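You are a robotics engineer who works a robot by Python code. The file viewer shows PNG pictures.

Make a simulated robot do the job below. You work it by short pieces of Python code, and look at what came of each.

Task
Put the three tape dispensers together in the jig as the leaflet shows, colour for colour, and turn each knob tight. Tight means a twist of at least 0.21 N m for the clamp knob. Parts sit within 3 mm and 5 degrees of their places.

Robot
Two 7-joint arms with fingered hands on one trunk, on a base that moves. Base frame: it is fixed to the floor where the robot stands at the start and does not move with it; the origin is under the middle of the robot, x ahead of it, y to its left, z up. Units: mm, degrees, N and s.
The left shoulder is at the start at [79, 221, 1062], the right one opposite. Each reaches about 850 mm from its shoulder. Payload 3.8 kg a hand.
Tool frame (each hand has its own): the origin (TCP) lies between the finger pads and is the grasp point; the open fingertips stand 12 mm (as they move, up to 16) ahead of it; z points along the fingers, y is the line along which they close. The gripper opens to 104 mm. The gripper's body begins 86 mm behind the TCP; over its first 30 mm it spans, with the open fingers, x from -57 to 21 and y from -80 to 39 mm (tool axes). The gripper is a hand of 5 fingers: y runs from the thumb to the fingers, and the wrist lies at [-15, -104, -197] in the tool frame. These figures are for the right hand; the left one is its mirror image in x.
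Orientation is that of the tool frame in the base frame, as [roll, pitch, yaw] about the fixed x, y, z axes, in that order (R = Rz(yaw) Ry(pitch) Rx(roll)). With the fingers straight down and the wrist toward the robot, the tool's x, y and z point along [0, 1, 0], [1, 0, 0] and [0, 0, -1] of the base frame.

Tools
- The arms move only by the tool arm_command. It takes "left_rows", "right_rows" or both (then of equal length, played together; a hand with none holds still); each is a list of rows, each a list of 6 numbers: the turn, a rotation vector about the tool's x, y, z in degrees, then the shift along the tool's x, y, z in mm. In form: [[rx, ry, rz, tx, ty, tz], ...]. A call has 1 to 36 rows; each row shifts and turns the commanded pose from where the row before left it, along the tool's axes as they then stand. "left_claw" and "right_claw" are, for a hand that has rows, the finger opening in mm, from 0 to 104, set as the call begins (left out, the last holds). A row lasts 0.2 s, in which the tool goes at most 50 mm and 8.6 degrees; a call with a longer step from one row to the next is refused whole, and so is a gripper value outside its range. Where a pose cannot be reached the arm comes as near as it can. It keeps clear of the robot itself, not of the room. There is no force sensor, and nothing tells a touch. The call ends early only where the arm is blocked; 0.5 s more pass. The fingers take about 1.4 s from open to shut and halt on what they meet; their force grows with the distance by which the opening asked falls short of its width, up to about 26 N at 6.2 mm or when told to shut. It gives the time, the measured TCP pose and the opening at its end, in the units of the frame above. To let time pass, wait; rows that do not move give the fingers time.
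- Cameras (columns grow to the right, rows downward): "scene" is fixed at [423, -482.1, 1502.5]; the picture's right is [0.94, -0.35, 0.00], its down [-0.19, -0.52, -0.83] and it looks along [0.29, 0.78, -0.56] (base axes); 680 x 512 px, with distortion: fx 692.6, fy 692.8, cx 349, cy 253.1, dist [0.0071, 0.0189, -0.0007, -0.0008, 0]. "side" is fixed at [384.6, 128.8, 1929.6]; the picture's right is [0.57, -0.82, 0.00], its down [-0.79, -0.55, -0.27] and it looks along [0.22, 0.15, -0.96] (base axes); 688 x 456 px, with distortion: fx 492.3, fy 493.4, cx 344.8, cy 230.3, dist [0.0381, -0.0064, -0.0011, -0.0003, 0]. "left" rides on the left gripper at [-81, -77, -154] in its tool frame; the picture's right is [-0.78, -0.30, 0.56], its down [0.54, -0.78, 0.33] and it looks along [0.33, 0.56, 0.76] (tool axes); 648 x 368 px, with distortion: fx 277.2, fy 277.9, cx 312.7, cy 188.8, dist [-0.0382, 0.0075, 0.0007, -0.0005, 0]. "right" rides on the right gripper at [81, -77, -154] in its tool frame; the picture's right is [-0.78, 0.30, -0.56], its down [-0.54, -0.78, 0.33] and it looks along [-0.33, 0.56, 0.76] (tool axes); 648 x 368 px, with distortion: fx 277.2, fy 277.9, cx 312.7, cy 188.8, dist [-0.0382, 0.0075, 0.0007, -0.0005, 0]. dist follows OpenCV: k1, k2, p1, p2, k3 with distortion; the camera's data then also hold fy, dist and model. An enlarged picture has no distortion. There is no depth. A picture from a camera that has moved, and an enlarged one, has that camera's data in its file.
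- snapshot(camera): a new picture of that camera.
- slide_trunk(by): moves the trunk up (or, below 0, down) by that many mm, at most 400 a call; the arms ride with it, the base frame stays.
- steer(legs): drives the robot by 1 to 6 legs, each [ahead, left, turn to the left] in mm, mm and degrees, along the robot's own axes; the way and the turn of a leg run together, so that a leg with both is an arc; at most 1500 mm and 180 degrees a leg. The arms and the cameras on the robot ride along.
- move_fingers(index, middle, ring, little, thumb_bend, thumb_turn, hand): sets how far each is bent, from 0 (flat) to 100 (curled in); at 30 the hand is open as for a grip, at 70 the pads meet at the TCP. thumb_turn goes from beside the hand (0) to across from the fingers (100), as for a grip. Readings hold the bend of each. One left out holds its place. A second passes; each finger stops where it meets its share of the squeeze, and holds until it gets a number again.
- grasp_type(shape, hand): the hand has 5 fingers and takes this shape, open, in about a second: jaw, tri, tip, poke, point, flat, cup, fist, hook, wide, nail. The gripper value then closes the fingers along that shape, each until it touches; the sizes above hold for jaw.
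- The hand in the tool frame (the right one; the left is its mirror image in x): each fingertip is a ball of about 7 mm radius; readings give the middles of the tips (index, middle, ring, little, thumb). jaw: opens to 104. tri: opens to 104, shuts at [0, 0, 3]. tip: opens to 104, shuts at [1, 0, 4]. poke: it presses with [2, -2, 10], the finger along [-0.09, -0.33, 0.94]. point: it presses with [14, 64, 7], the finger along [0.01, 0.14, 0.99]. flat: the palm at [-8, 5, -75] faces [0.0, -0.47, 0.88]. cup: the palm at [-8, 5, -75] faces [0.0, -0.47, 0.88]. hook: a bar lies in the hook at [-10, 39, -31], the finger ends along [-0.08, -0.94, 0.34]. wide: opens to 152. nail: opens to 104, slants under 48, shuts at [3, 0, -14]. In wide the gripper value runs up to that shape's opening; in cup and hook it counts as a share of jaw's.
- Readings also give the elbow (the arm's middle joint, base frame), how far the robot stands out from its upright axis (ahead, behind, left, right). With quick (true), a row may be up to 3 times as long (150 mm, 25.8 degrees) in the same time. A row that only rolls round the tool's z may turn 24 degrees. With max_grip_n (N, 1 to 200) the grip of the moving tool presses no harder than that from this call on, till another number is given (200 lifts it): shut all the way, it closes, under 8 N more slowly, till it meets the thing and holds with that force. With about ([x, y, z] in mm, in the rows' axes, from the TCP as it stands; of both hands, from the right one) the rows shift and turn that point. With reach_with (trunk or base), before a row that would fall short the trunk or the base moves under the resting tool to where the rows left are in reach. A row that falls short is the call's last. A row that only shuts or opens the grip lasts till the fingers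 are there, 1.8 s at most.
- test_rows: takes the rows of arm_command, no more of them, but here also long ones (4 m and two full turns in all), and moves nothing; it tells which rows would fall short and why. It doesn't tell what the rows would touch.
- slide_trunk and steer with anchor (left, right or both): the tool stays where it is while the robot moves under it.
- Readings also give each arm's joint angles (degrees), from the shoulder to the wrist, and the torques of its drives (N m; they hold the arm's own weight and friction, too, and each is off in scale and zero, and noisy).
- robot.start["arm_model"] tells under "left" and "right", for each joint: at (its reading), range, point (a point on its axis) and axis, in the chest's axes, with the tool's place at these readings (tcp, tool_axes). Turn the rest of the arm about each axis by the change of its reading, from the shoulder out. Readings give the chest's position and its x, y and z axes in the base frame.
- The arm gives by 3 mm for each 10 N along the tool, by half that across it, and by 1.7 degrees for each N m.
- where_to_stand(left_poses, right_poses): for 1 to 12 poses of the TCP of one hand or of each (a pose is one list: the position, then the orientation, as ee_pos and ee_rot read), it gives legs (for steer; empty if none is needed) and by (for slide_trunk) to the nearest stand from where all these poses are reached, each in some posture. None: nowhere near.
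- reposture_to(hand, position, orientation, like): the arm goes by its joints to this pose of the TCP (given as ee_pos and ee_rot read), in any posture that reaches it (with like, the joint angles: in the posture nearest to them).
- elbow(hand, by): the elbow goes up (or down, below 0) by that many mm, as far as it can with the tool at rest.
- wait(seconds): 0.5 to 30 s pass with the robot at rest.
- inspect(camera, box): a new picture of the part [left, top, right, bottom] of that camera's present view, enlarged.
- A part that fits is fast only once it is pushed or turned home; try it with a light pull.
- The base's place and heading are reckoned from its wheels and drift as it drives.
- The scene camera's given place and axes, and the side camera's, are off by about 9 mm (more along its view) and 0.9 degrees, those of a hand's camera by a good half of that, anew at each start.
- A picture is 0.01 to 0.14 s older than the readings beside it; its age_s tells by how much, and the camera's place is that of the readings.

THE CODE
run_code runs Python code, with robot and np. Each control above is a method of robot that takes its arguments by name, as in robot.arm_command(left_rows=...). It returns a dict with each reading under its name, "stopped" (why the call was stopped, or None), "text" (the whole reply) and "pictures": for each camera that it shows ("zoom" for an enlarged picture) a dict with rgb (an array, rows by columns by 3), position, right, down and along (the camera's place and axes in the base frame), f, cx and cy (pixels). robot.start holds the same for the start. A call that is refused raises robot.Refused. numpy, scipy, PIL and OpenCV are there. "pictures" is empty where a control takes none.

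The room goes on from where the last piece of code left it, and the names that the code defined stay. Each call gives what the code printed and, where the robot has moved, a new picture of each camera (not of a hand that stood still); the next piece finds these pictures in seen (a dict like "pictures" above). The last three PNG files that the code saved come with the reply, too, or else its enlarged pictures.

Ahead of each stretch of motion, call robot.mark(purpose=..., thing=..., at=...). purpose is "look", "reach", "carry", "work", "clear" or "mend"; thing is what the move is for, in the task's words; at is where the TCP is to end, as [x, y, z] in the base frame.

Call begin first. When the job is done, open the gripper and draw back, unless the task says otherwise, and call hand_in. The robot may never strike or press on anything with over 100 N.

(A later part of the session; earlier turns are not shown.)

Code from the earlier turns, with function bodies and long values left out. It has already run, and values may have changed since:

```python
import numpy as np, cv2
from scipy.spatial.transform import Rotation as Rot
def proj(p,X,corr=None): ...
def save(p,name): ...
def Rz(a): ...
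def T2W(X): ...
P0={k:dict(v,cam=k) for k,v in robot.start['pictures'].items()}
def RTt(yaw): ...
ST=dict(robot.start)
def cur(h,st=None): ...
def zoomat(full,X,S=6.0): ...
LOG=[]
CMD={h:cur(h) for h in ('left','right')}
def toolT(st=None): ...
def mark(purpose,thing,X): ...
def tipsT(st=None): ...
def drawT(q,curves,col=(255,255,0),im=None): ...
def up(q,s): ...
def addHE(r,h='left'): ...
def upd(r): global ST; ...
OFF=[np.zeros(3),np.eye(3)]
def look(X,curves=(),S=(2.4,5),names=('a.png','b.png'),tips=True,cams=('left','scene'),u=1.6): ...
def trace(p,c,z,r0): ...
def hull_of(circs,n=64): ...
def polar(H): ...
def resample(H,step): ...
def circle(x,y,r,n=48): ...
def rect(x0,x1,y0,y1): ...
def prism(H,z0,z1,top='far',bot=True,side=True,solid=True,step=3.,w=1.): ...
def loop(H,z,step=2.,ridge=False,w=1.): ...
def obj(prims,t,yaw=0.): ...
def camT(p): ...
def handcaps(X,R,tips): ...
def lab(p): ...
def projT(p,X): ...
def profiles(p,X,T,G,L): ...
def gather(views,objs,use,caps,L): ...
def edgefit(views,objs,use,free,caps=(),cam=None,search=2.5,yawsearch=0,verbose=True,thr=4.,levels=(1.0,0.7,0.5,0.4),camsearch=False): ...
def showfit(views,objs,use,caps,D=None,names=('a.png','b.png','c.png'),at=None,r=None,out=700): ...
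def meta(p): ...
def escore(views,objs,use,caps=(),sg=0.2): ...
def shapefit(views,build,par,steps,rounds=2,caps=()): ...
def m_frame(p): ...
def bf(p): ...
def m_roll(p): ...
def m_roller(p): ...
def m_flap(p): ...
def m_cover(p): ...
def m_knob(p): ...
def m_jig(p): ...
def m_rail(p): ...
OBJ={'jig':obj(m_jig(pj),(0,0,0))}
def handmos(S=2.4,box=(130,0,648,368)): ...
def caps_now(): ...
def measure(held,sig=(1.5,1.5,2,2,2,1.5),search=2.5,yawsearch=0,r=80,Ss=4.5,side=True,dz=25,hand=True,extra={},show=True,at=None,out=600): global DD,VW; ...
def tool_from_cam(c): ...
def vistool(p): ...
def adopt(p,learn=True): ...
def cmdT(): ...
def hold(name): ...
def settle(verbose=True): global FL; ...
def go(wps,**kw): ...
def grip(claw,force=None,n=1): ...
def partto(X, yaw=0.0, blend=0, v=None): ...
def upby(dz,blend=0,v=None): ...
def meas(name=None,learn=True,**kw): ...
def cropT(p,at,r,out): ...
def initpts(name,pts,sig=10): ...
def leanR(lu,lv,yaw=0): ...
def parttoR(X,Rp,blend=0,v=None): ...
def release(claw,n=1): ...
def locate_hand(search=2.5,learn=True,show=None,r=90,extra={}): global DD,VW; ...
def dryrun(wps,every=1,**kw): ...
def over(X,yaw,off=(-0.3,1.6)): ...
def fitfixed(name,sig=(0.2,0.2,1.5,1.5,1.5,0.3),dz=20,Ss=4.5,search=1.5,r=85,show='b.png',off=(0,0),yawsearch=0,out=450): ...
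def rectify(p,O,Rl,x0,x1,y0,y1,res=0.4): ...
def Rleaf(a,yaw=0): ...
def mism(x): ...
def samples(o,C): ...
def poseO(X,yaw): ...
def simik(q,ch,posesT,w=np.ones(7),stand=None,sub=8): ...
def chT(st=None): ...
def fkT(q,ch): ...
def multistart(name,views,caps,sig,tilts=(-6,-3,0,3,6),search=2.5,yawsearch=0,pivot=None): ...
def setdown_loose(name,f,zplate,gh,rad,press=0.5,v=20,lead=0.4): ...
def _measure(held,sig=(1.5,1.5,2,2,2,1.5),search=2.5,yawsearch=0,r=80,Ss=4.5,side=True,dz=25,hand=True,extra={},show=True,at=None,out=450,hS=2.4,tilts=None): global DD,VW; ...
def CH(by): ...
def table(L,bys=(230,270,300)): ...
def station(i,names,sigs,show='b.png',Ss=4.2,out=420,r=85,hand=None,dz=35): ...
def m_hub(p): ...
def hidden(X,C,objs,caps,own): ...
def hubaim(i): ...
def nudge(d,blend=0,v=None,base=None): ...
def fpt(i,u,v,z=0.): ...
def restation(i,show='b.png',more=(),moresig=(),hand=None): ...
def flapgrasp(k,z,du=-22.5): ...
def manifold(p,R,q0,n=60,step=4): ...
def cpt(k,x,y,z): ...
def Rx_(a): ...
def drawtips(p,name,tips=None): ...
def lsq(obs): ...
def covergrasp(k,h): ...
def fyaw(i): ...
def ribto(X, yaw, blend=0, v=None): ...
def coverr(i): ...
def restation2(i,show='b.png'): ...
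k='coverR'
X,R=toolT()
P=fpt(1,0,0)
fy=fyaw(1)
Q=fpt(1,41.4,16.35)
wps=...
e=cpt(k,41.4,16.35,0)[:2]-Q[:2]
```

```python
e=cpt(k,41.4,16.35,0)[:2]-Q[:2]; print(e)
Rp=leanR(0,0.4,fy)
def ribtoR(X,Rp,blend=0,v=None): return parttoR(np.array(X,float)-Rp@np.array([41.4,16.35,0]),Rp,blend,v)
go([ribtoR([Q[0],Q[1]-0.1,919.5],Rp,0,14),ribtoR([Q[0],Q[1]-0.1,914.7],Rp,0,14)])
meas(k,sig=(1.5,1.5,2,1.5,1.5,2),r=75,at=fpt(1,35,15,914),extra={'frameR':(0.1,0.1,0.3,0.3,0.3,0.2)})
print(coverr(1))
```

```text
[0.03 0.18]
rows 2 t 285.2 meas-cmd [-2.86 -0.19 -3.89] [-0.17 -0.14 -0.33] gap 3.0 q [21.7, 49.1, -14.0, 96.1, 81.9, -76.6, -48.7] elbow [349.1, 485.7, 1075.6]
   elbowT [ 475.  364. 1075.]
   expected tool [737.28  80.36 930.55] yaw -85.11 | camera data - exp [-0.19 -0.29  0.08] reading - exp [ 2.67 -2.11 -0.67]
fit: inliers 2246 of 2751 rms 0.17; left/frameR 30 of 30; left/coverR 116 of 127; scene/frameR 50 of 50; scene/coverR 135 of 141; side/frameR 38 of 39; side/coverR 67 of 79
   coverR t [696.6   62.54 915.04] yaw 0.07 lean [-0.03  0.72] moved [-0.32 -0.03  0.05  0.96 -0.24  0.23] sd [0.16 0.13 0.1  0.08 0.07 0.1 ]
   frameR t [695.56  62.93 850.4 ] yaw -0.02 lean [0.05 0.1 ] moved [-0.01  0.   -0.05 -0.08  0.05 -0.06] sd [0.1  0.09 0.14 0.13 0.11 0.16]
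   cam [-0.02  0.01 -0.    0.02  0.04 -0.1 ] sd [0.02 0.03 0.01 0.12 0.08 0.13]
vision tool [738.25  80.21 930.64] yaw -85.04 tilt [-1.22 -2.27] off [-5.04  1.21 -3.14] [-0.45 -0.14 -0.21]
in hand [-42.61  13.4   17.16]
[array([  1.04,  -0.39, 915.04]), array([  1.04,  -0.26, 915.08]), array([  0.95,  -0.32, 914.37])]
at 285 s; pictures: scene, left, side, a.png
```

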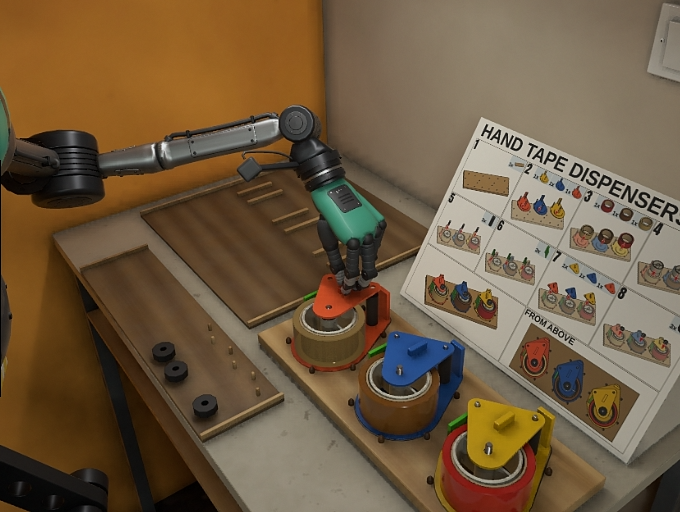

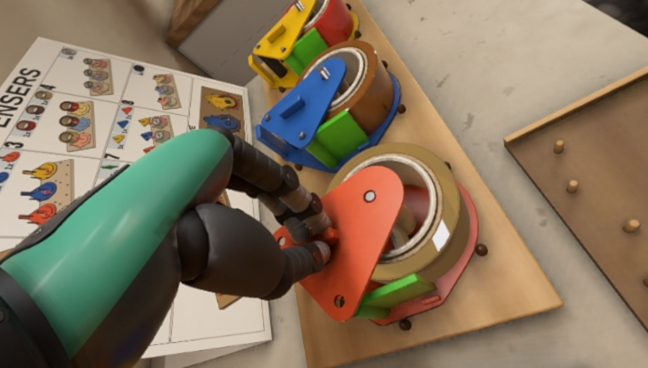

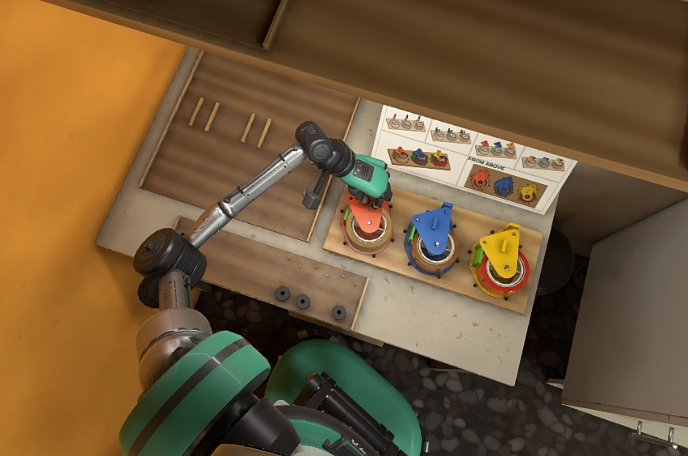

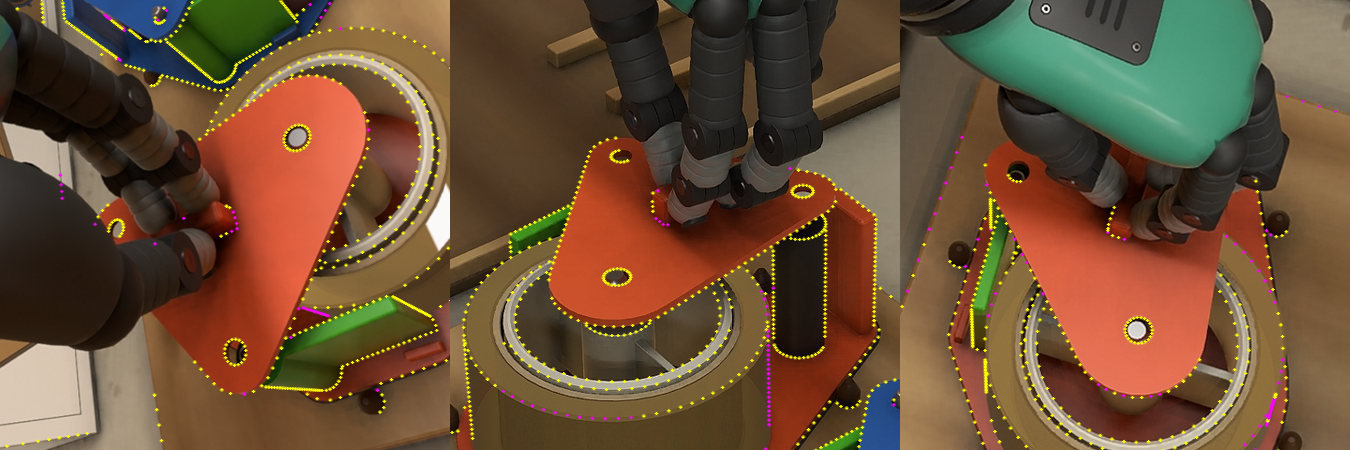

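```python
go([nudge([-0.75,0.1,-1.2],0,10),nudge([-0.75,0.1,-8.5],0,15)])
meas(k,sig=(1.5,1.5,2,1.5,1.5,2),r=75,at=fpt(1,35,15,910),extra={'frameR':(0.1,0.1,0.3,0.3,0.3,0.2)})
ce=coverr(1); print(ce)
if max(c[2] for c in ce)<908.3:
    mark('clear','red cover',cmdT()[0])
    release(17)
    OBJ[k]['t'][2]=905.4; OBJ[k]['R']=Rz(fyaw(1))
    meas(k,sig=(1,1,1.5,1,1,1.5),r=75,at=fpt(1,35,15,908),extra={'frameR':(0.1,0.1,0.3,0.3,0.3,0.2)})
    print(coverr(1))
print(OBJ['knob1']['prims'])
X=np.array([502,132,845.]); V=[zoomat(P0['scene'],T2W(X),5),zoomat(P0['side'],T2W(X),6)]; caps=caps_now()
D=edgefit(V,OBJ,list(OBJ),{kk:(0.3,0.3,3,1.5,1.5,0.4) for kk in('knob1','knob2','knob3')},caps,search=1.5)
showfit(V,OBJ,None,caps,D,at=X,r=100,out=650,names=('b.png',))
```

```text
rows 2 t 286.1 meas-cmd [-4.51 -2.37 -3.29] [-0.17 -0.14 -0.33] gap 3.0 q [21.2, 48.6, -14.3, 95.6, 81.4, -75.9, -49.3] elbow [343.7, 484.8, 1074.0]
   elbowT [ 470.  365. 1073.]
   expected tool [737.5   80.31 922.14] yaw -85.04 | camera data - exp [ 0.27 -1.22  0.07] reading - exp [-0.5  -3.59 -0.15]
fit: inliers 2099 of 2603 rms 0.18; left/frameR 37 of 43; left/coverR 67 of 79; scene/frameR 61 of 63; scene/coverR 104 of 110; side/frameR 46 of 48; side/coverR 44 of 60
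   coverR t [695.76  62.17 906.16] yaw 0.02 lean [-0.12  0.22] moved [ 0.51 -0.09 -0.06 -0.09 -0.47 -0.38] sd [0.17 0.17 0.15 0.11 0.09 0.11]
   frameR t [695.59  62.84 850.37] yaw -0.08 lean [0.05 0.11] moved [-0.01  0.01 -0.06  0.03 -0.09 -0.03] sd [0.09 0.09 0.13 0.13 0.11 0.16]
   cam [-0.02  0.01  0.    0.03  0.02 -0.09] sd [0.02 0.03 0.01 0.12 0.08 0.13]
vision tool [737.42  79.76 921.99] yaw -85.06 tilt [-1.24 -2.2 ] off [-4.96  0.66 -3.29] [-0.39 -0.1  -0.23]
in hand [-42.6   13.35  17.39]
[array([  0.17,  -0.67, 906.16]), array([  0.17,  -0.54, 906.32]), array([  0.08,  -0.6 , 906.04])]
gap 15.6 tips [[-8.3, 16.3, 3.8], [9.8, 15.6, 4.4]] [0.0, -15.9, 3.6] t 287.6
   expected tool [737.42  79.76 921.99] yaw -85.06 | camera data - exp [1.27 0.85 1.08] reading - exp [ 1.49 -1.51  1.19]
fit: inliers 2100 of 2652 rms 0.18; left/frameR 39 of 49; left/coverR 75 of 99; scene/frameR 67 of 71; scene/coverR 102 of 116; side/frameR 45 of 48; side/coverR 39 of 73
   coverR t [695.91  62.2  905.19] yaw -0.01 lean [0.42 0.31] moved [-0.31  0.42  0.07  0.15  0.03 -0.21] sd [0.19 0.17 0.14 0.11 0.09 0.11]
   frameR t [695.59  62.86 850.35] yaw -0.06 lean [0.06 0.13] moved [-0.01  0.01  0.02  0.01  0.02 -0.03] sd [0.09 0.09 0.13 0.12 0.11 0.16]
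   cam [-0.02  0.01  0.    0.02  0.02 -0.1 ] sd [0.02 0.03 0.01 0.12 0.08 0.13]
vision tool [737.49  79.69 922.66] yaw -85.05 tilt [-1.24 -2.25] off [-4.88  0.61 -2.62] [-0.44 -0.11 -0.23]
[array([  0.31,  -0.66, 905.19]), array([  0.31,  -0.6 , 904.64]), array([  0.27,  -0.63, 904.6 ])]
[{'k': 'prism', 'H': array([[ 15.97,   0.  ],
       [ 12.92,   9.39],
       [  4.94,  15.19],
       [ -4.94,  15.19],
       [-12.92,   9.39],
       [-15.97,   0.  ],
       [-12.92,  -9.39],
       [ -4.94, -15.19],
       [  4.94, -15.19],
       [ 12.92,  -9.39]]), 'z0': 4.5, 'z1': 15.05, 'top': 'all', 'bot': True, 'side': True, 'solid': True, 'step': 1.5, 'w': 1.0}, {'k': 'loop', 'H': array([[ 4.62,  0.  ],
       [ 4.58,  0.6 ],
       [ 4.46,  1.2 ],
       [ 4.27,  1.77],
       [ 4.  ,  2.31],
       [ 3.67,  2.81],
       [ 3.27,  3.27],
       [ 2.81,  3.67],
       [ 2.31,  4.  ],
       [ 1.77,  4.27],
       [ 1.2 ,  4.46],
       [ 0.6 ,  4.58],
       [ 0.  ,  4.62],
       [-0.6 ,  4.58],
       [-1.2 ,  4.46],
       [-1.77,  4.27],
       [-2.31,  4.  ],
       [-2.81,  3.67],
       [-3.27,  3.27],
       [-3.67,  2.81],
       [-4.  ,  2.31],
       [-4.27,  1.77],
       [-4.46,  1.2 ],
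       [-4.58,  0.6 ],
       [-4.62,  0.  ],
       [-4.58, -0.6 ],
       [-4.46, -1.2 ],
       [-4.27, -1.77],
       [-4.  , -2.31],
       [-3.67, -2.81],
       [-3.27, -3.27],
       [-2.81, -3.67],
       [-2.31, -4.  ],
       [-1.77, -4.27],
       [-1.2 , -4.46],
       [-0.6 , -4.58],
       [-0.  , -4.62],
       [ 0.6 , -4.58],
       [ 1.2 , -4.46],
       [ 1.77, -4.27],
       [ 2.31, -4.  ],
       [ 2.81, -3.67],
       [ 3.27, -3.27],
       [ 3.67, -2.81],
       [ 4.  , -2.31],
       [ 4.27, -1.77],
       [ 4.46, -1.2 ],
       [ 4.58, -0.6 ]]), 'z': 15.05, 'step': 1.2, 'ridge': False, 'w': 1.0}]
fit: inliers 570 of 651 rms 0.18; scene/knob1 103 of 107; scene/knob2 102 of 111; scene/knob3 101 of 108; side/knob1 89 of 111; side/knob2 93 of 111; side/knob3 82 of 103
   knob1 t [503.26 197.54 836.31] yaw -0.20 lean [0.03 0.04] moved [-0.04  0.03  0.62 -0.01  0.08 -0.09] sd [0.26 0.28 0.98 0.1  0.13 0.15]
   knob2 t [500.19 149.81 836.34] yaw -6.82 lean [0.01 0.05] moved [-0.05  0.01 -0.03  0.01  0.13 -0.06] sd [0.26 0.28 1.04 0.1  0.13 0.16]
   knob3 t [503.01  67.28 836.45] yaw -0.38 lean [0.01 0.07] moved [-0.07  0.01  0.09  0.01  0.07  0.05] sd [0.27 0.29 0.95 0.1  0.12 0.15]
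at 288 s; pictures: scene, left, side, a.png, b.png
```

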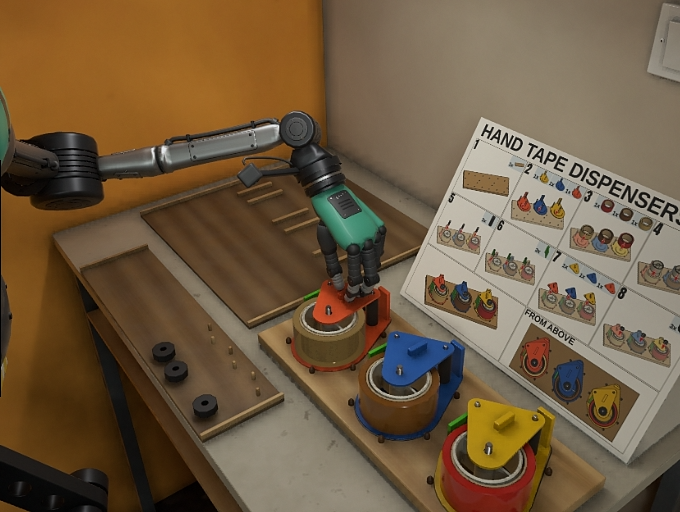

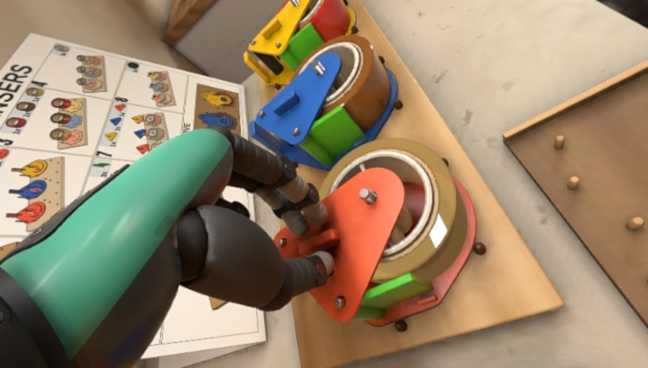

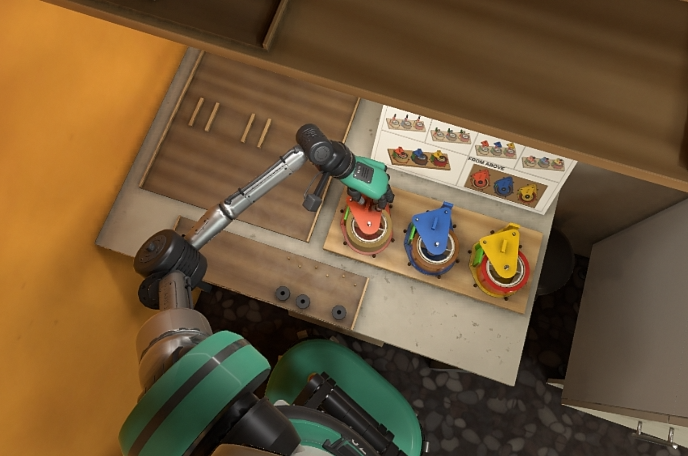

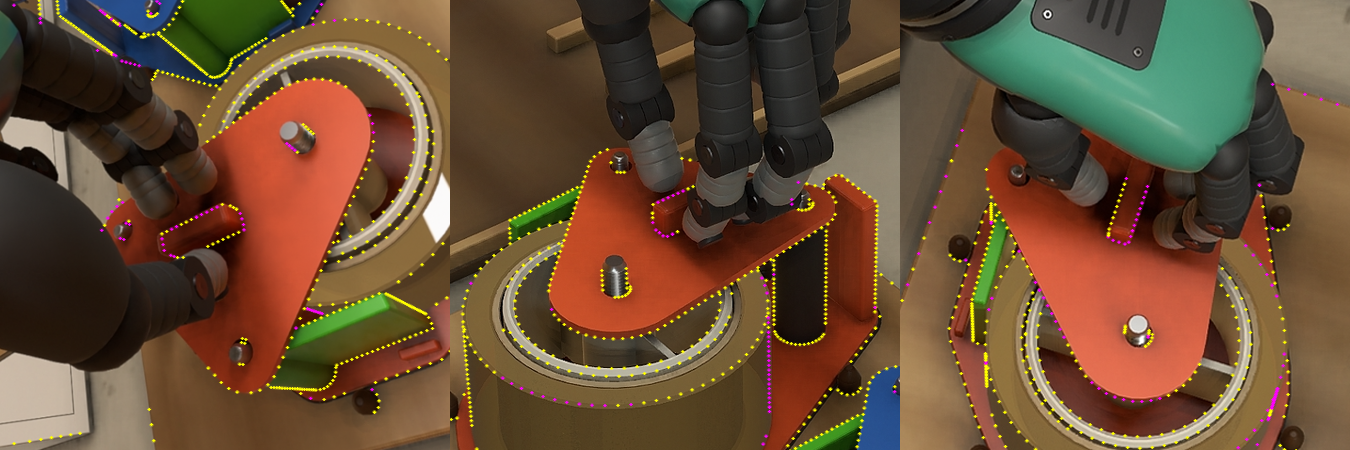

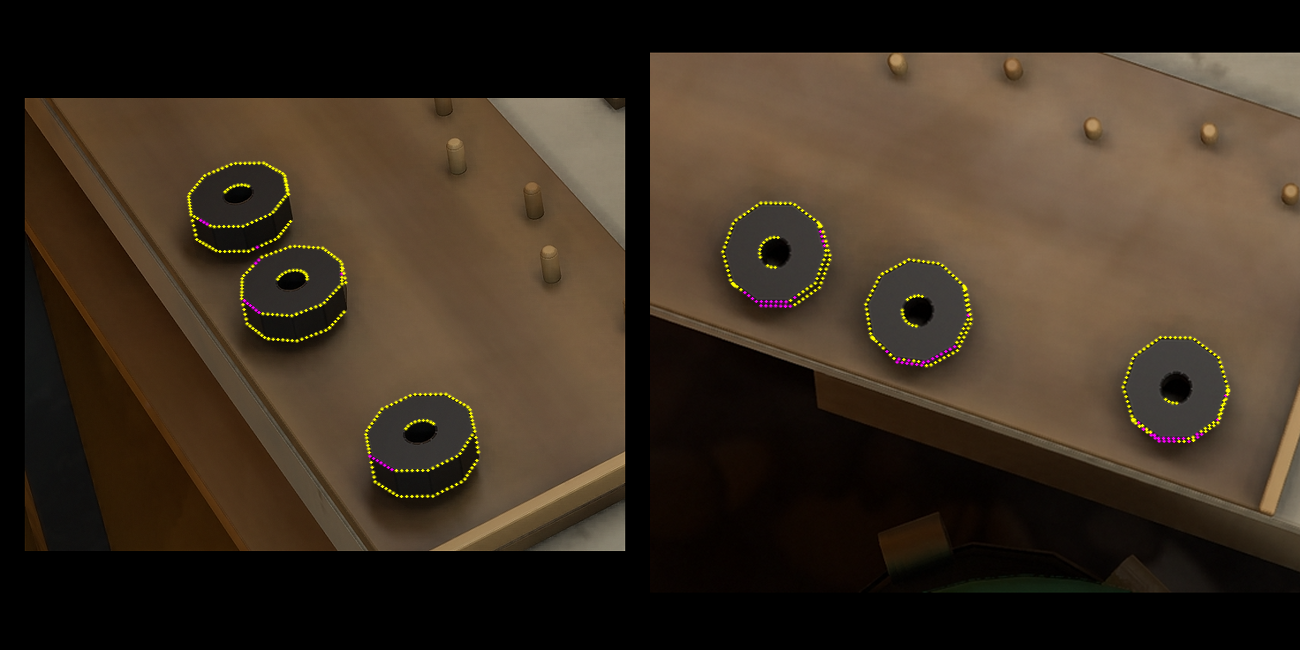

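```python
KN={1:'knob1',2:'knob2',3:'knob3'}
L2=[(OBJ['knob3']['t']+[0,0,15],-30),(OBJ['knob3']['t']+[0,0,100],-30),(OBJ['knob2']['t']+[0,0,15],-45),(OBJ['knob2']['t']+[0,0,100],-45),(OBJ['knob1']['t']+[0,0,15],-65),(OBJ['knob1']['t']+[0,0,100],-65)]
table(L2,bys=(235,250,265,275,295))
for i in (3,2,1):
    print('nest',i); table([(fpt(i,0,0,926),y) for y in (60,45,30,0,-60,-90,-105,-120,-135,-150)],bys=(235,250,265,275,295))
print(ST['trunk travel left (down, up)'])
save(zoomat(P0['scene'],T2W(fpt(3,0,0,912)),14),'a.png'); save(zoomat(P0['scene'],T2W(OBJ['knob3']['t']+[0,0,7]),12),'b.png')
```

```text
235 [15, -7, 15, -7, 25, 5]
250 [19, -3, 19, -3, 25, 9]
265 [24, 1, 20, 1, 25, 12]
275 [27, 3, 20, 4, 26, 15]
295 [28, 9, 21, 9, 27, 20]
nest 3
235 [-99, -99, 13, 28, 42, 38, 34, 20, -99, -99]
250 [-99, -99, 11, 27, 40, 37, 32, 5, -99, -99]
265 [-99, -99, 9, 26, 39, 35, 29, -99, -99, -99]
275 [-99, -99, 7, 25, 38, 34, 28, -99, -99, -99]
295 [-99, -99, 0, 23, 36, 31, 21, -99, -99, -99]
nest 2
235 [17, 19, 22, 34, 49, 51, 50, 44, 37, 30]
250 [17, 18, 22, 35, 52, 52, 49, 43, 36, 29]
265 [17, 19, 23, 35, 54, 52, 48, 41, 35, 28]
275 [16, 19, 23, 36, 53, 53, 47, 41, 34, 27]
295 [17, 19, 24, 37, 52, 49, 46, 39, 32, 22]
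nest 1
235 [15, 19, 24, 35, 47, 41, 38, 35, 34, 28]
250 [16, 19, 24, 37, 48, 42, 39, 36, 33, 28]
265 [16, 19, 25, 39, 50, 43, 40, 37, 33, 27]
275 [16, 20, 27, 40, 50, 44, 40, 38, 32, 27]
295 [16, 22, 29, 43, 53, 46, 41, 36, 31, 26]
[-324.0, 133.0]
at 288 s; pictures: a.png, b.png
```

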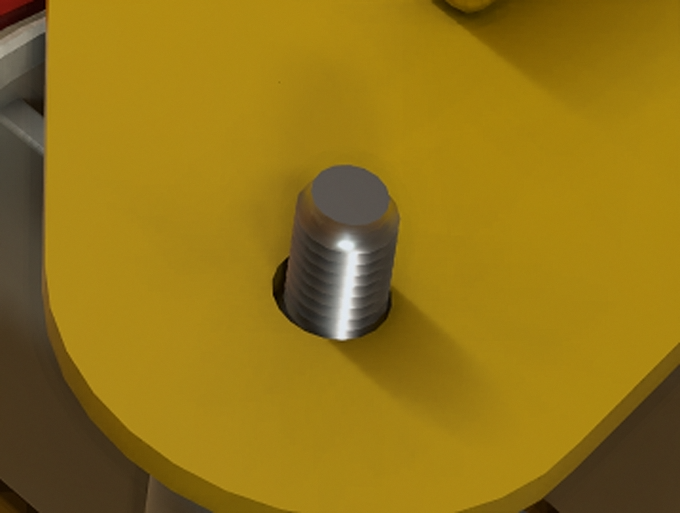

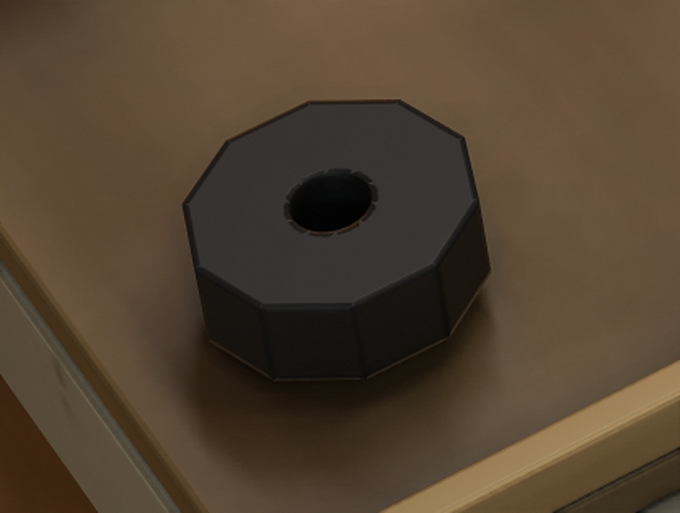

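```python
mark('clear','red cover',cmdT()[0]+[0,0,105])
p0=cur('left')[0].copy(); c0=np.array(ST['chest position']); pr0=cur('right')[0].copy(); raw0=np.array(LOG[-1]['left_ee_pos'])
r=upd(robot.slide_trunk(by=105,anchor='right'))
d=np.array(r['left_ee_pos'])-raw0
print('left moved',d,'chest',np.array(ST['chest position'])-c0,'right',cur('right')[0]-pr0, ST['left_joint angles'],ST['trunk travel left (down, up)'],r['time_s'])
CMD['left']=(CMD['left'][0]+d,CMD['left'][1]); settle()
meas('coverR',sig=(0.5,0.5,0.5,0.5,0.5,0.5),r=75,at=fpt(1,35,15,908))
print(coverr(1))
```

```text
left moved [ -0.2   0.5 102.4] chest [-13.2   1.2 104.5] right [0.5 0.7 0.8] [21.5, 46.6, -15.4, 92.2, 80.3, -76.9, -50.6] [-429.0, 28.0] 289.9
   expected tool [ 737.44   80.22 1025.06] yaw -85.05 | camera data - exp [ 1.11 -0.48  1.44] reading - exp [ 1.42 -1.44  0.53]
fit: inliers 2350 of 3058 rms 0.19; left/coverR 83 of 135; scene/coverR 127 of 159; side/coverR 80 of 108
   coverR t [695.96  62.2  905.16] yaw 0.13 lean [0.55 0.34] moved [-0.03  0.13  0.15  0.05  0.   -0.03] sd [0.15 0.14 0.12 0.08 0.09 0.12]
   cam [-0.03  0.01  0.    0.03  0.12 -0.17] sd [0.02 0.03 0.01 0.18 0.12 0.14]
vision tool [ 737.91   80.19 1025.93] yaw -85.06 tilt [-1.23 -2.27] off [-4.41  0.71 -1.74] [-0.45 -0.13 -0.23]
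[array([  0.36,  -0.66, 905.16]), array([  0.36,  -0.4 , 904.43]), array([  0.18,  -0.52, 904.45])]
at 290 s; pictures: scene, left, side, a.png
```

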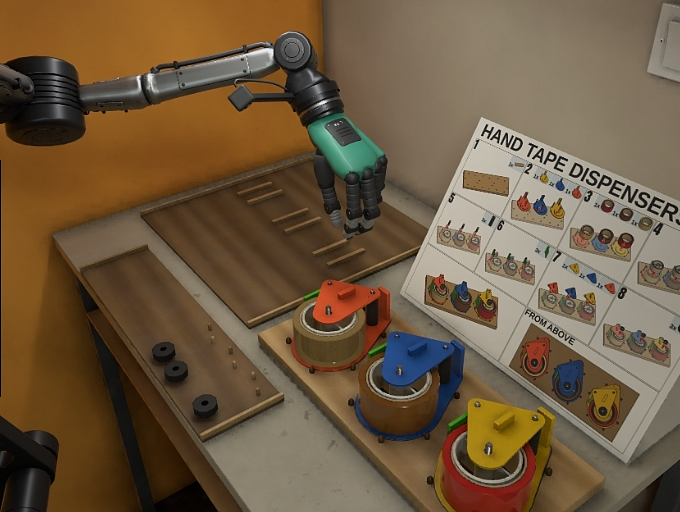

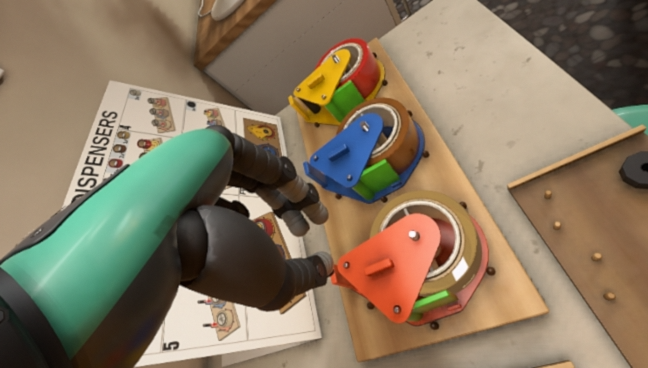

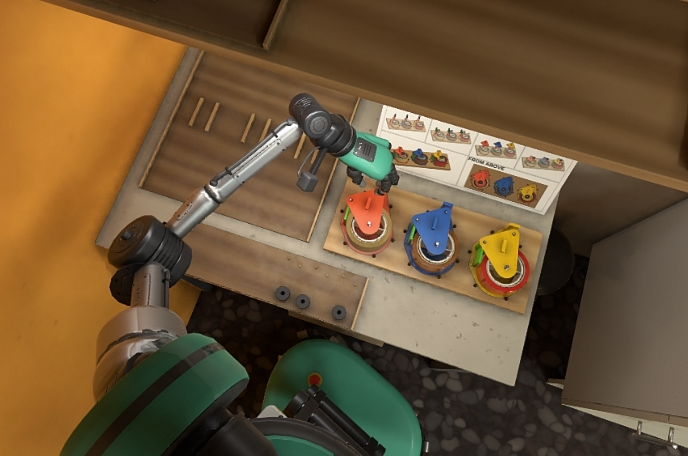

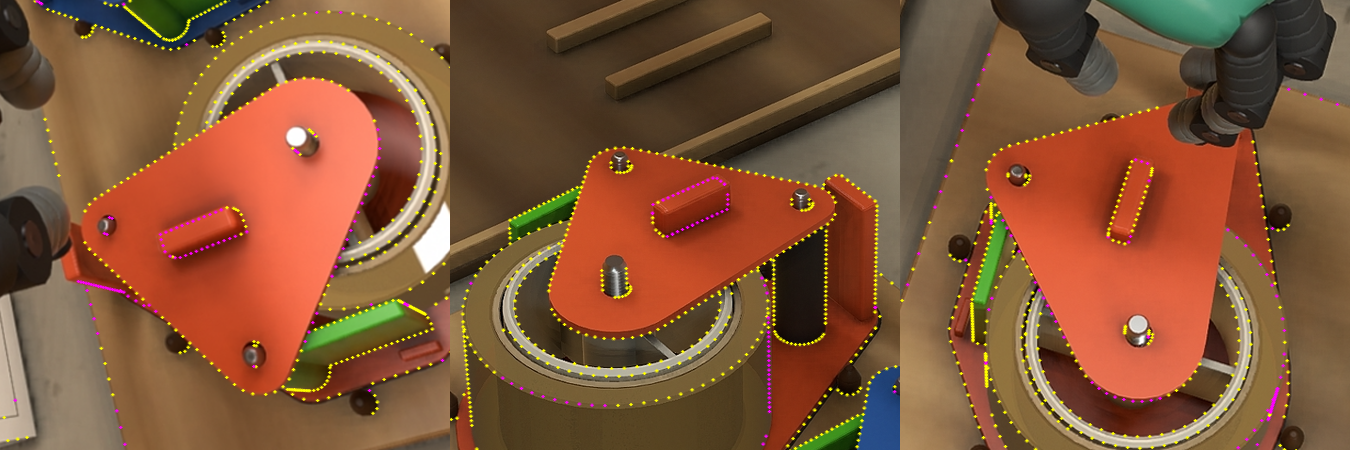

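```python
ST_=[]
for i in (1,2,3):
    OBJ['_s']={'prims':[dict(OBJ['knob1']['prims'][1],H=OBJ['knob1']['prims'][1]['H']*2.8/4.62,z=0.,step=0.5)],'t':fpt(i,0,0,918.3),'R':np.eye(3)}
    X=OBJ['_s']['t']; V=[zoomat(P0['scene'],T2W(X),10),zoomat(P0['side'],T2W(X),10)]
    D=edgefit(V,{'_s':OBJ['_s']},['_s'],{'_s':(0.01,0.01,0.01,0.5,0.5,1.5)},(),search=1.0)
    print(i,OBJ['_s']['t']-fpt(i,0,0,0))
    if i==3: showfit(V,{'_s':OBJ['_s']},None,(),D,at=X,r=14,out=450,names=('a.png',))
del OBJ['_s']
K=OBJ['knob3']['t']; S3=fpt(3,0,0,930)
seq=[(np.array([600,68,955.]),RTt(-45)),(K+[12,0,55],RTt(-30)),(K+[0,0,15],RTt(-30)),(K+[10,0,50],RTt(-30)),(np.array([600,-40,955.]),RTt(-10)),(S3+[0,0,25],RTt(20)),(S3,RTt(20)),(S3,RTt(-40)),(S3,RTt(-105)),(S3,RTt(-40)),(S3,RTt(20))]
res=simik(ST['left_joint angles'],chT(),seq)
for (p,R),r in zip(seq,res): print(np.round(p),np.round(r[0]),np.round(r[1]),'err %.1f margin %.0f'%(r[2],r[3]))
dryrun(seq[:9])
```

```text
fit: inliers 65 of 70 rms 0.14; scene/_s 30 of 35; side/_s 35 of 35
   _s t [695.85  62.84 919.21] yaw -0.00 lean [-0. -0.] moved [ 0.   -0.   -0.    0.25 -0.02  0.91] sd [0.01 0.01 0.01 0.15 0.17 0.24]
1 [  0.25  -0.02 919.21]
fit: inliers 67 of 70 rms 0.14; scene/_s 32 of 35; side/_s 35 of 35
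   _s t [697.78 -86.96 919.3 ] yaw -0.00 lean [-0. -0.] moved [ 0.   -0.   -0.    0.06  0.03  1.  ] sd [0.01 0.01 0.01 0.16 0.14 0.24]
2 [  0.06   0.03 919.3 ]
fit: inliers 67 of 70 rms 0.16; scene/_s 35 of 35; side/_s 32 of 35
   _s t [ 696.57 -237.7   919.52] yaw -0.00 lean [-0. -0.] moved [ 0.   -0.   -0.    0.    0.03  1.22] sd [0.01 0.01 0.01 0.15 0.12 0.24]
3 [  0.     0.03 919.52]
[600.  68. 955.] [-20.  42.  -7. 129.  31. -59.   9.] [ 323.  402. 1142.] err 0.4 margin 15
[515.  67. 891.] [-38.  26. -12. 132.  -2. -53.  23.] [ 210.  372. 1131.] err 0.2 margin 12
[503.  67. 851.] [-39.  24. -14. 125.  -6. -46.  24.] [ 200.  364. 1129.] err 0.2 margin 14
[513.  67. 886.] [-38.  26. -13. 131.  -2. -52.  23.] [ 208.  371. 1131.] err 0.2 margin 13
[600. -40. 955.] [-10.   2. -22. 121. -22. -79.  32.] [ 271.  213. 1064.] err 0.2 margin 13
[ 697. -238.  955.] [ 37. -23. -22.  50. -42. -83.  76.] [ 413.   22. 1159.] err 37.5 margin 0
[ 697. -238.  930.] [ 38. -23. -24.  44. -39. -80.  80.] [ 417.   19. 1164.] err 22.6 margin 0
[ 697. -238.  930.] [ 28.  -7. -29.  70.  -1. -61.  14.] [ 421.   98. 1114.] err 0.1 margin 0
[ 697. -238.  930.] [ 50.  -5. -29.  37.  53. -68. -70.] [ 498.   76. 1188.] err 0.2 margin 16
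[ 697. -238.  930.] [ 28.  -7. -30.  70.  -0. -61.  14.] [ 423.  100. 1114.] err 0.1 margin 16
[ 697. -238.  930.] [ 38. -23. -25.  44. -38. -80.  80.] [ 417.   18. 1165.] err 15.2 margin 0
every row is in reach
at 290 s; pictures: scene, side, a.png
```

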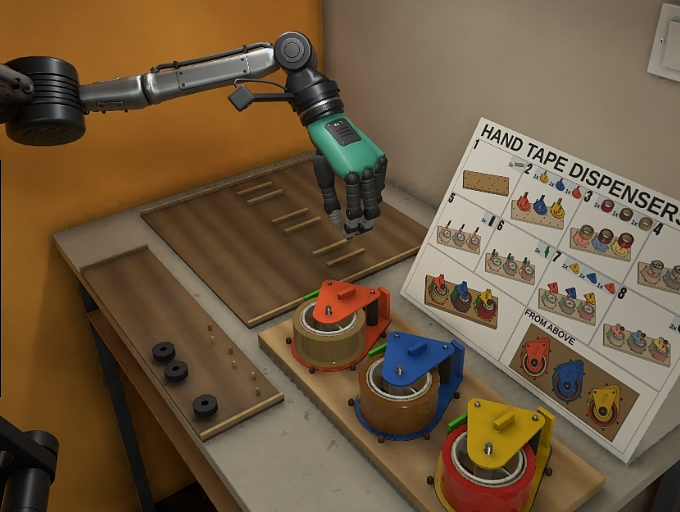

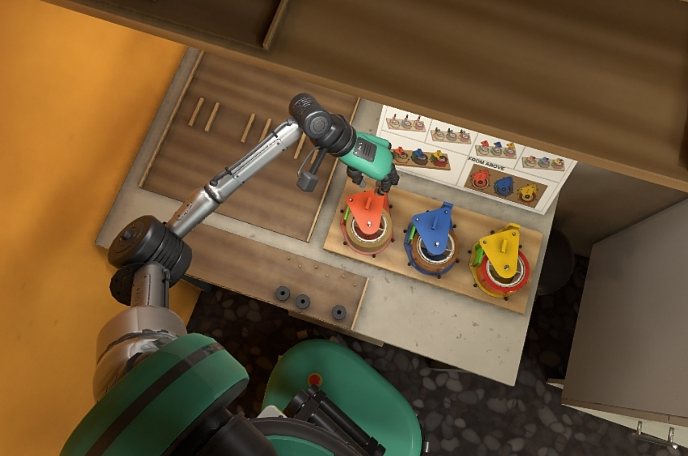

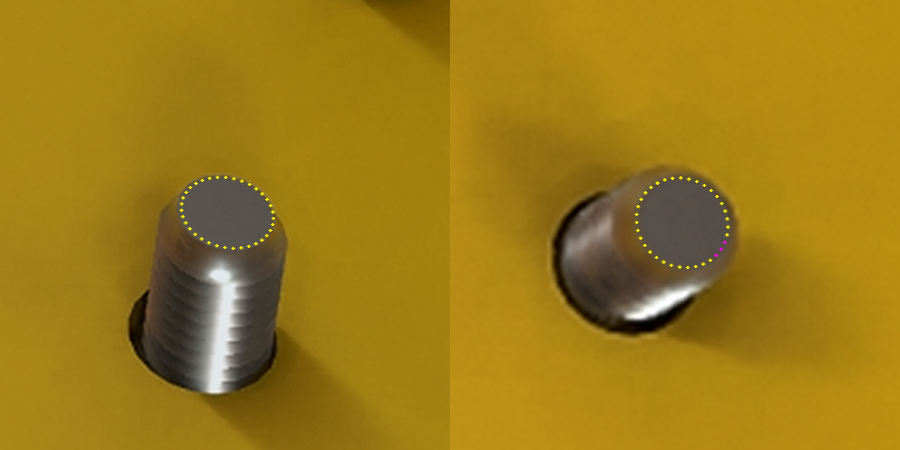

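```python
k='knob3'; K=OBJ[k]['t'].copy(); KOFF=(0,1.3)
Xh=over([K[0],K[1],872],-30,KOFF)
mark('reach','clamp knob',over([K[0],K[1],851.5],-30,KOFF))
OFF[0]=np.array([-4.6,0.7,-1.2]); OFF[1]=Rot.from_rotvec(np.radians([-0.2,0.0,-0.2])).as_matrix()
wps=[(np.array([600,68,962.]),-45,50),(Xh+[8,0,26],-30,18),(Xh,-30,0,70)]
go(wps,claw=45)
meas(k,sig=(0.2,0.2,1,0.5,0.5,0.3),r=50,dz=12,Ss=6)
X,R=toolT(); print('knob in tool',R.T@(OBJ[k]['t']+[0,0,11]-X),ST['left_fingertips'])
```

```text
rows 11 t 292.5 meas-cmd [-2.75 -2.14  0.19] [ 0.12  0.03 -0.11] gap 43.1 q [-39.3, 25.5, -14.5, 129.1, -5.6, -49.8, 25.1] elbow [89.0, 414.4, 1137.0]
   elbowT [ 206.  369. 1136.]
   expected tool [501.88  67.93 872.  ] yaw -30.00 | camera data - exp [-0.82 -1.36  1.31] reading - exp [ 0.97 -3.25  1.39]
fit: inliers 813 of 1025 rms 0.19; left/knob3 111 of 114; scene/knob3 103 of 111
   knob3 t [502.94  67.26 836.36] yaw -0.25 lean [0.02 0.06] moved [ 0.    0.01  0.13 -0.07 -0.02 -0.09] sd [0.19 0.19 0.7  0.11 0.15 0.17]
   cam [ 0.    0.   -0.    0.1   0.03 -0.01] sd [0.04 0.02 0.03 0.12 0.24 0.17]
vision tool [500.14  66.04 874.15] yaw -29.88 tilt [-0.07  0.21] off [-5.74 -1.61  0.95] [-0.02  0.12 -0.08]
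knob in tool [ 2.38  1.9  26.78] [[-8.7, 29.7, 4.1], [8.5, 29.0, 3.4], [25.3, -7.2, -54.9], [36.4, -8.7, -62.1], [0.8, -30.9, 2.6]]
at 292 s; pictures: scene, left, side, a.png
```

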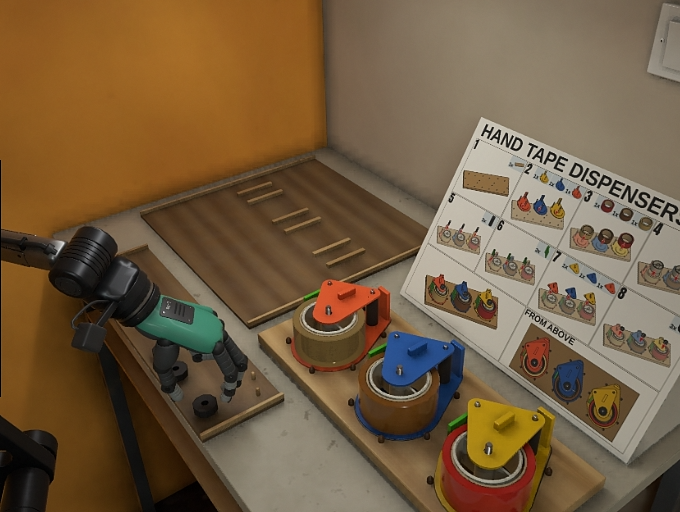

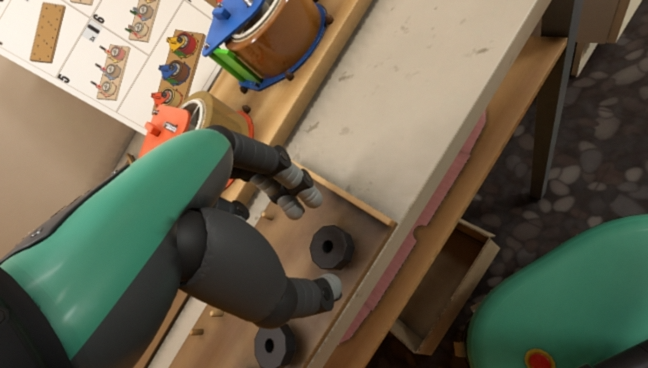

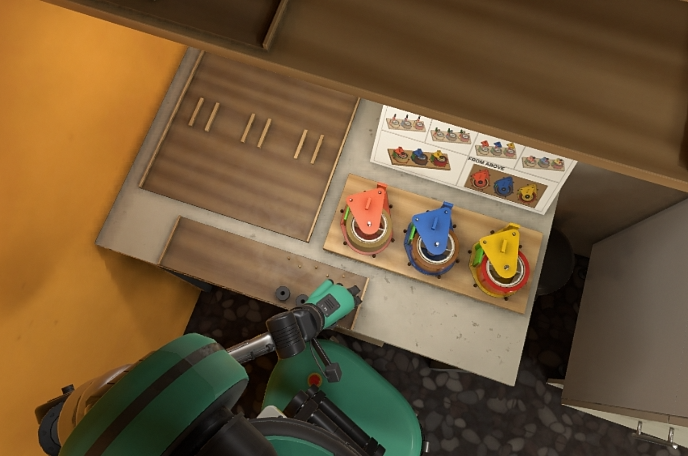

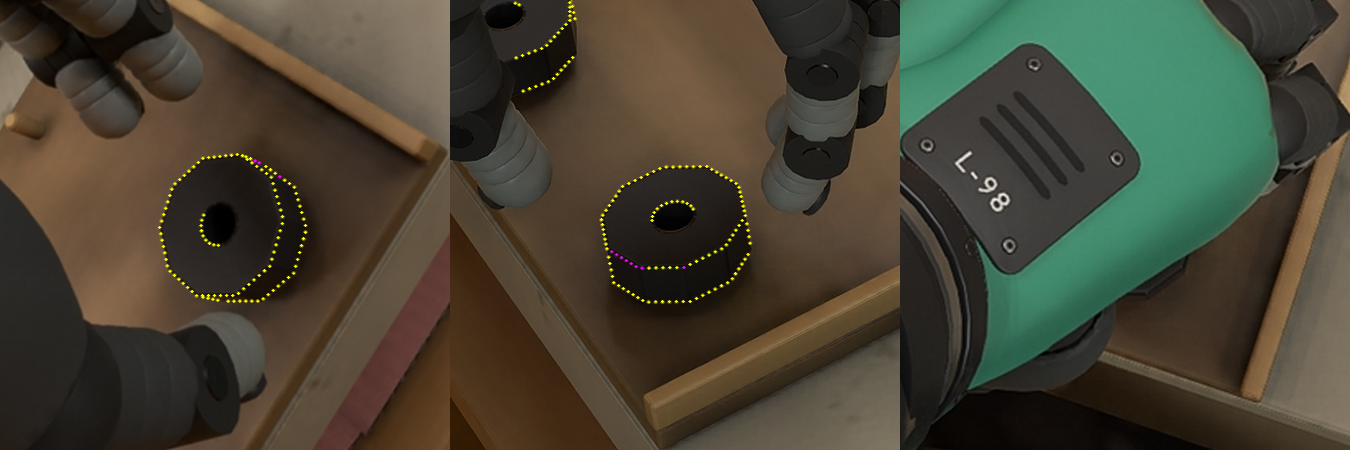

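```python
import inspect as _i
print(toolT())
print(OFF, KOFF, k, OBJ[k])
print([kk for kk in ST.keys()])
```

```text
(array([500.14,  66.04, 874.15]), array([[ 0.5 ,  0.87, -0.  ],
       [ 0.87, -0.5 ,  0.  ],
       [ 0.  , -0.  , -1.  ]]))
[array([-5.74, -1.61,  0.95]), array([[ 1.,  0.,  0.],
       [-0.,  1.,  0.],
       [-0., -0.,  1.]])] (0, 1.3) knob3 {'prims': [{'k': 'prism', 'H': array([[ 15.97,   0.  ],
       [ 12.92,   9.39],
       [  4.94,  15.19],
       [ -4.94,  15.19],
       [-12.92,   9.39],
       [-15.97,   0.  ],
       [-12.92,  -9.39],
       [ -4.94, -15.19],
       [  4.94, -15.19],
       [ 12.92,  -9.39]]), 'z0': 4.5, 'z1': 15.05, 'top': 'all', 'bot': True, 'side': True, 'solid': True, 'step': 1.5, 'w': 1.0}, {'k': 'loop', 'H': array([[ 4.62,  0.  ],
       [ 4.58,  0.6 ],
       [ 4.46,  1.2 ],
       [ 4.27,  1.77],
       [ 4.  ,  2.31],
       [ 3.67,  2.81],
       [ 3.27,  3.27],
       [ 2.81,  3.67],
       [ 2.31,  4.  ],
       [ 1.77,  4.27],
       [ 1.2 ,  4.46],
       [ 0.6 ,  4.58],
       [ 0.  ,  4.62],
       [-0.6 ,  4.58],
       [-1.2 ,  4.46],
       [-1.77,  4.27],
       [-2.31,  4.  ],
       [-2.81,  3.67],
       [-3.27,  3.27],
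       [-3.67,  2.81],
       [-4.  ,  2.31],
       [-4.27,  1.77],
       [-4.46,  1.2 ],
       [-4.58,  0.6 ],
       [-4.62,  0.  ],
       [-4.58, -0.6 ],
       [-4.46, -1.2 ],
       [-4.27, -1.77],
       [-4.  , -2.31],
       [-3.67, -2.81],
       [-3.27, -3.27],
       [-2.81, -3.67],
       [-2.31, -4.  ],
       [-1.77, -4.27],
       [-1.2 , -4.46],
       [-0.6 , -4.58],
       [-0.  , -4.62],
       [ 0.6 , -4.58],
       [ 1.2 , -4.46],
       [ 1.77, -4.27],
       [ 2.31, -4.  ],
       [ 2.81, -3.67],
       [ 3.27, -3.27],
       [ 3.67, -2.81],
       [ 4.  , -2.31],
       [ 4.27, -1.77],
       [ 4.46, -1.2 ],
       [ 4.58, -0.6 ]]), 'z': 15.05, 'step': 1.2, 'ridge': False, 'w': 1.0}], 't': array([502.94,  67.26, 836.36]), 'R': array([[ 1.,  0.,  0.],
       [-0.,  1.,  0.],
       [-0., -0.,  1.]])}
['stopped', 'text', 'time_s', 'left_ee_pos', 'left_ee_rot', 'left_finger_gap', 'left_shape', 'left_bend', 'left_fingertips', 'left_joint angles', 'left_joint torques', 'left_elbow', 'right_ee_pos', 'right_ee_rot', 'right_finger_gap', 'right_shape', 'right_bend', 'right_fingertips', 'right_joint angles', 'right_joint torques', 'right_elbow', 'trunk travel left (down, up)', 'robot x, y, heading', 'stands out', 'chest position', 'chest axes', 'pictures', 'arm_model', "left joints allow a turn about the tool's z of"]
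at 292 s; pictures: none, as the robot has not moved
```

```python
print(ST["left joints allow a turn about the tool's z of"])
print(ST['left_joint angles'], ST['left_joint torques'])
r=robot.snapshot(camera='left'); 
from PIL import Image
Image.fromarray(r['pictures']['left']['rgb']).resize((1296,736),Image.LANCZOS).save('a.png')
```

```text
[280.0, -30.0]
[-39.3, 25.5, -14.5, 129.1, -5.6, -49.8, 25.1] [0.0, 2.42, 1.83, 6.47, -0.18, 0.62, -0.04]
at 292 s; pictures: a.png
```

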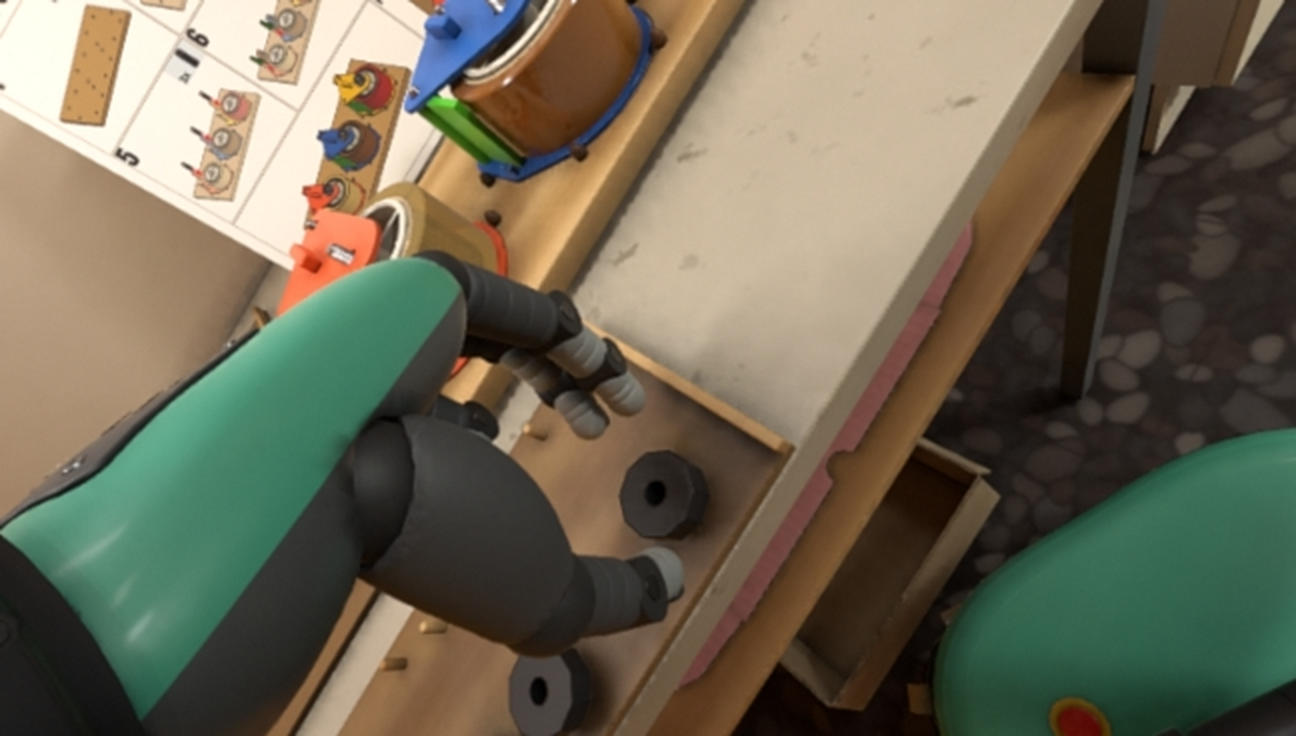

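```python
print(ST['left_fingertips'], ST['left_finger_gap'])
z1=zoomat(P0['scene'],T2W(np.array([490,60,840.])),6)
z2=zoomat(P0['side'],T2W(np.array([490,60,840.])),6)
import cv2
ims=[]
for z in (z1,z2):
    im=z['rgb'].copy()
    for u in (470,475,480,485):
        for zz,c in ((835.4,(0,255,0)),(840.4,(255,0,0))):
            for v in (31,50,70,90):
                p=proj(z,T2W(np.array([u,v,zz])))
                cv2.circle(im,(int(round(p[0])),int(round(p[1]))),1,c,-1)
    ims.append(im)
h=max(i.shape[0] for i in ims)
Image.fromarray(np.hstack([np.pad(i,((0,h-i.shape[0]),(0,0),(0,0))) for i in ims])).save('a.png')
```

```text
[[-8.7, 29.7, 4.1], [8.5, 29.0, 3.4], [25.3, -7.2, -54.9], [36.4, -8.7, -62.1], [0.8, -30.9, 2.6]] 43.1
at 292 s; pictures: a.png
```

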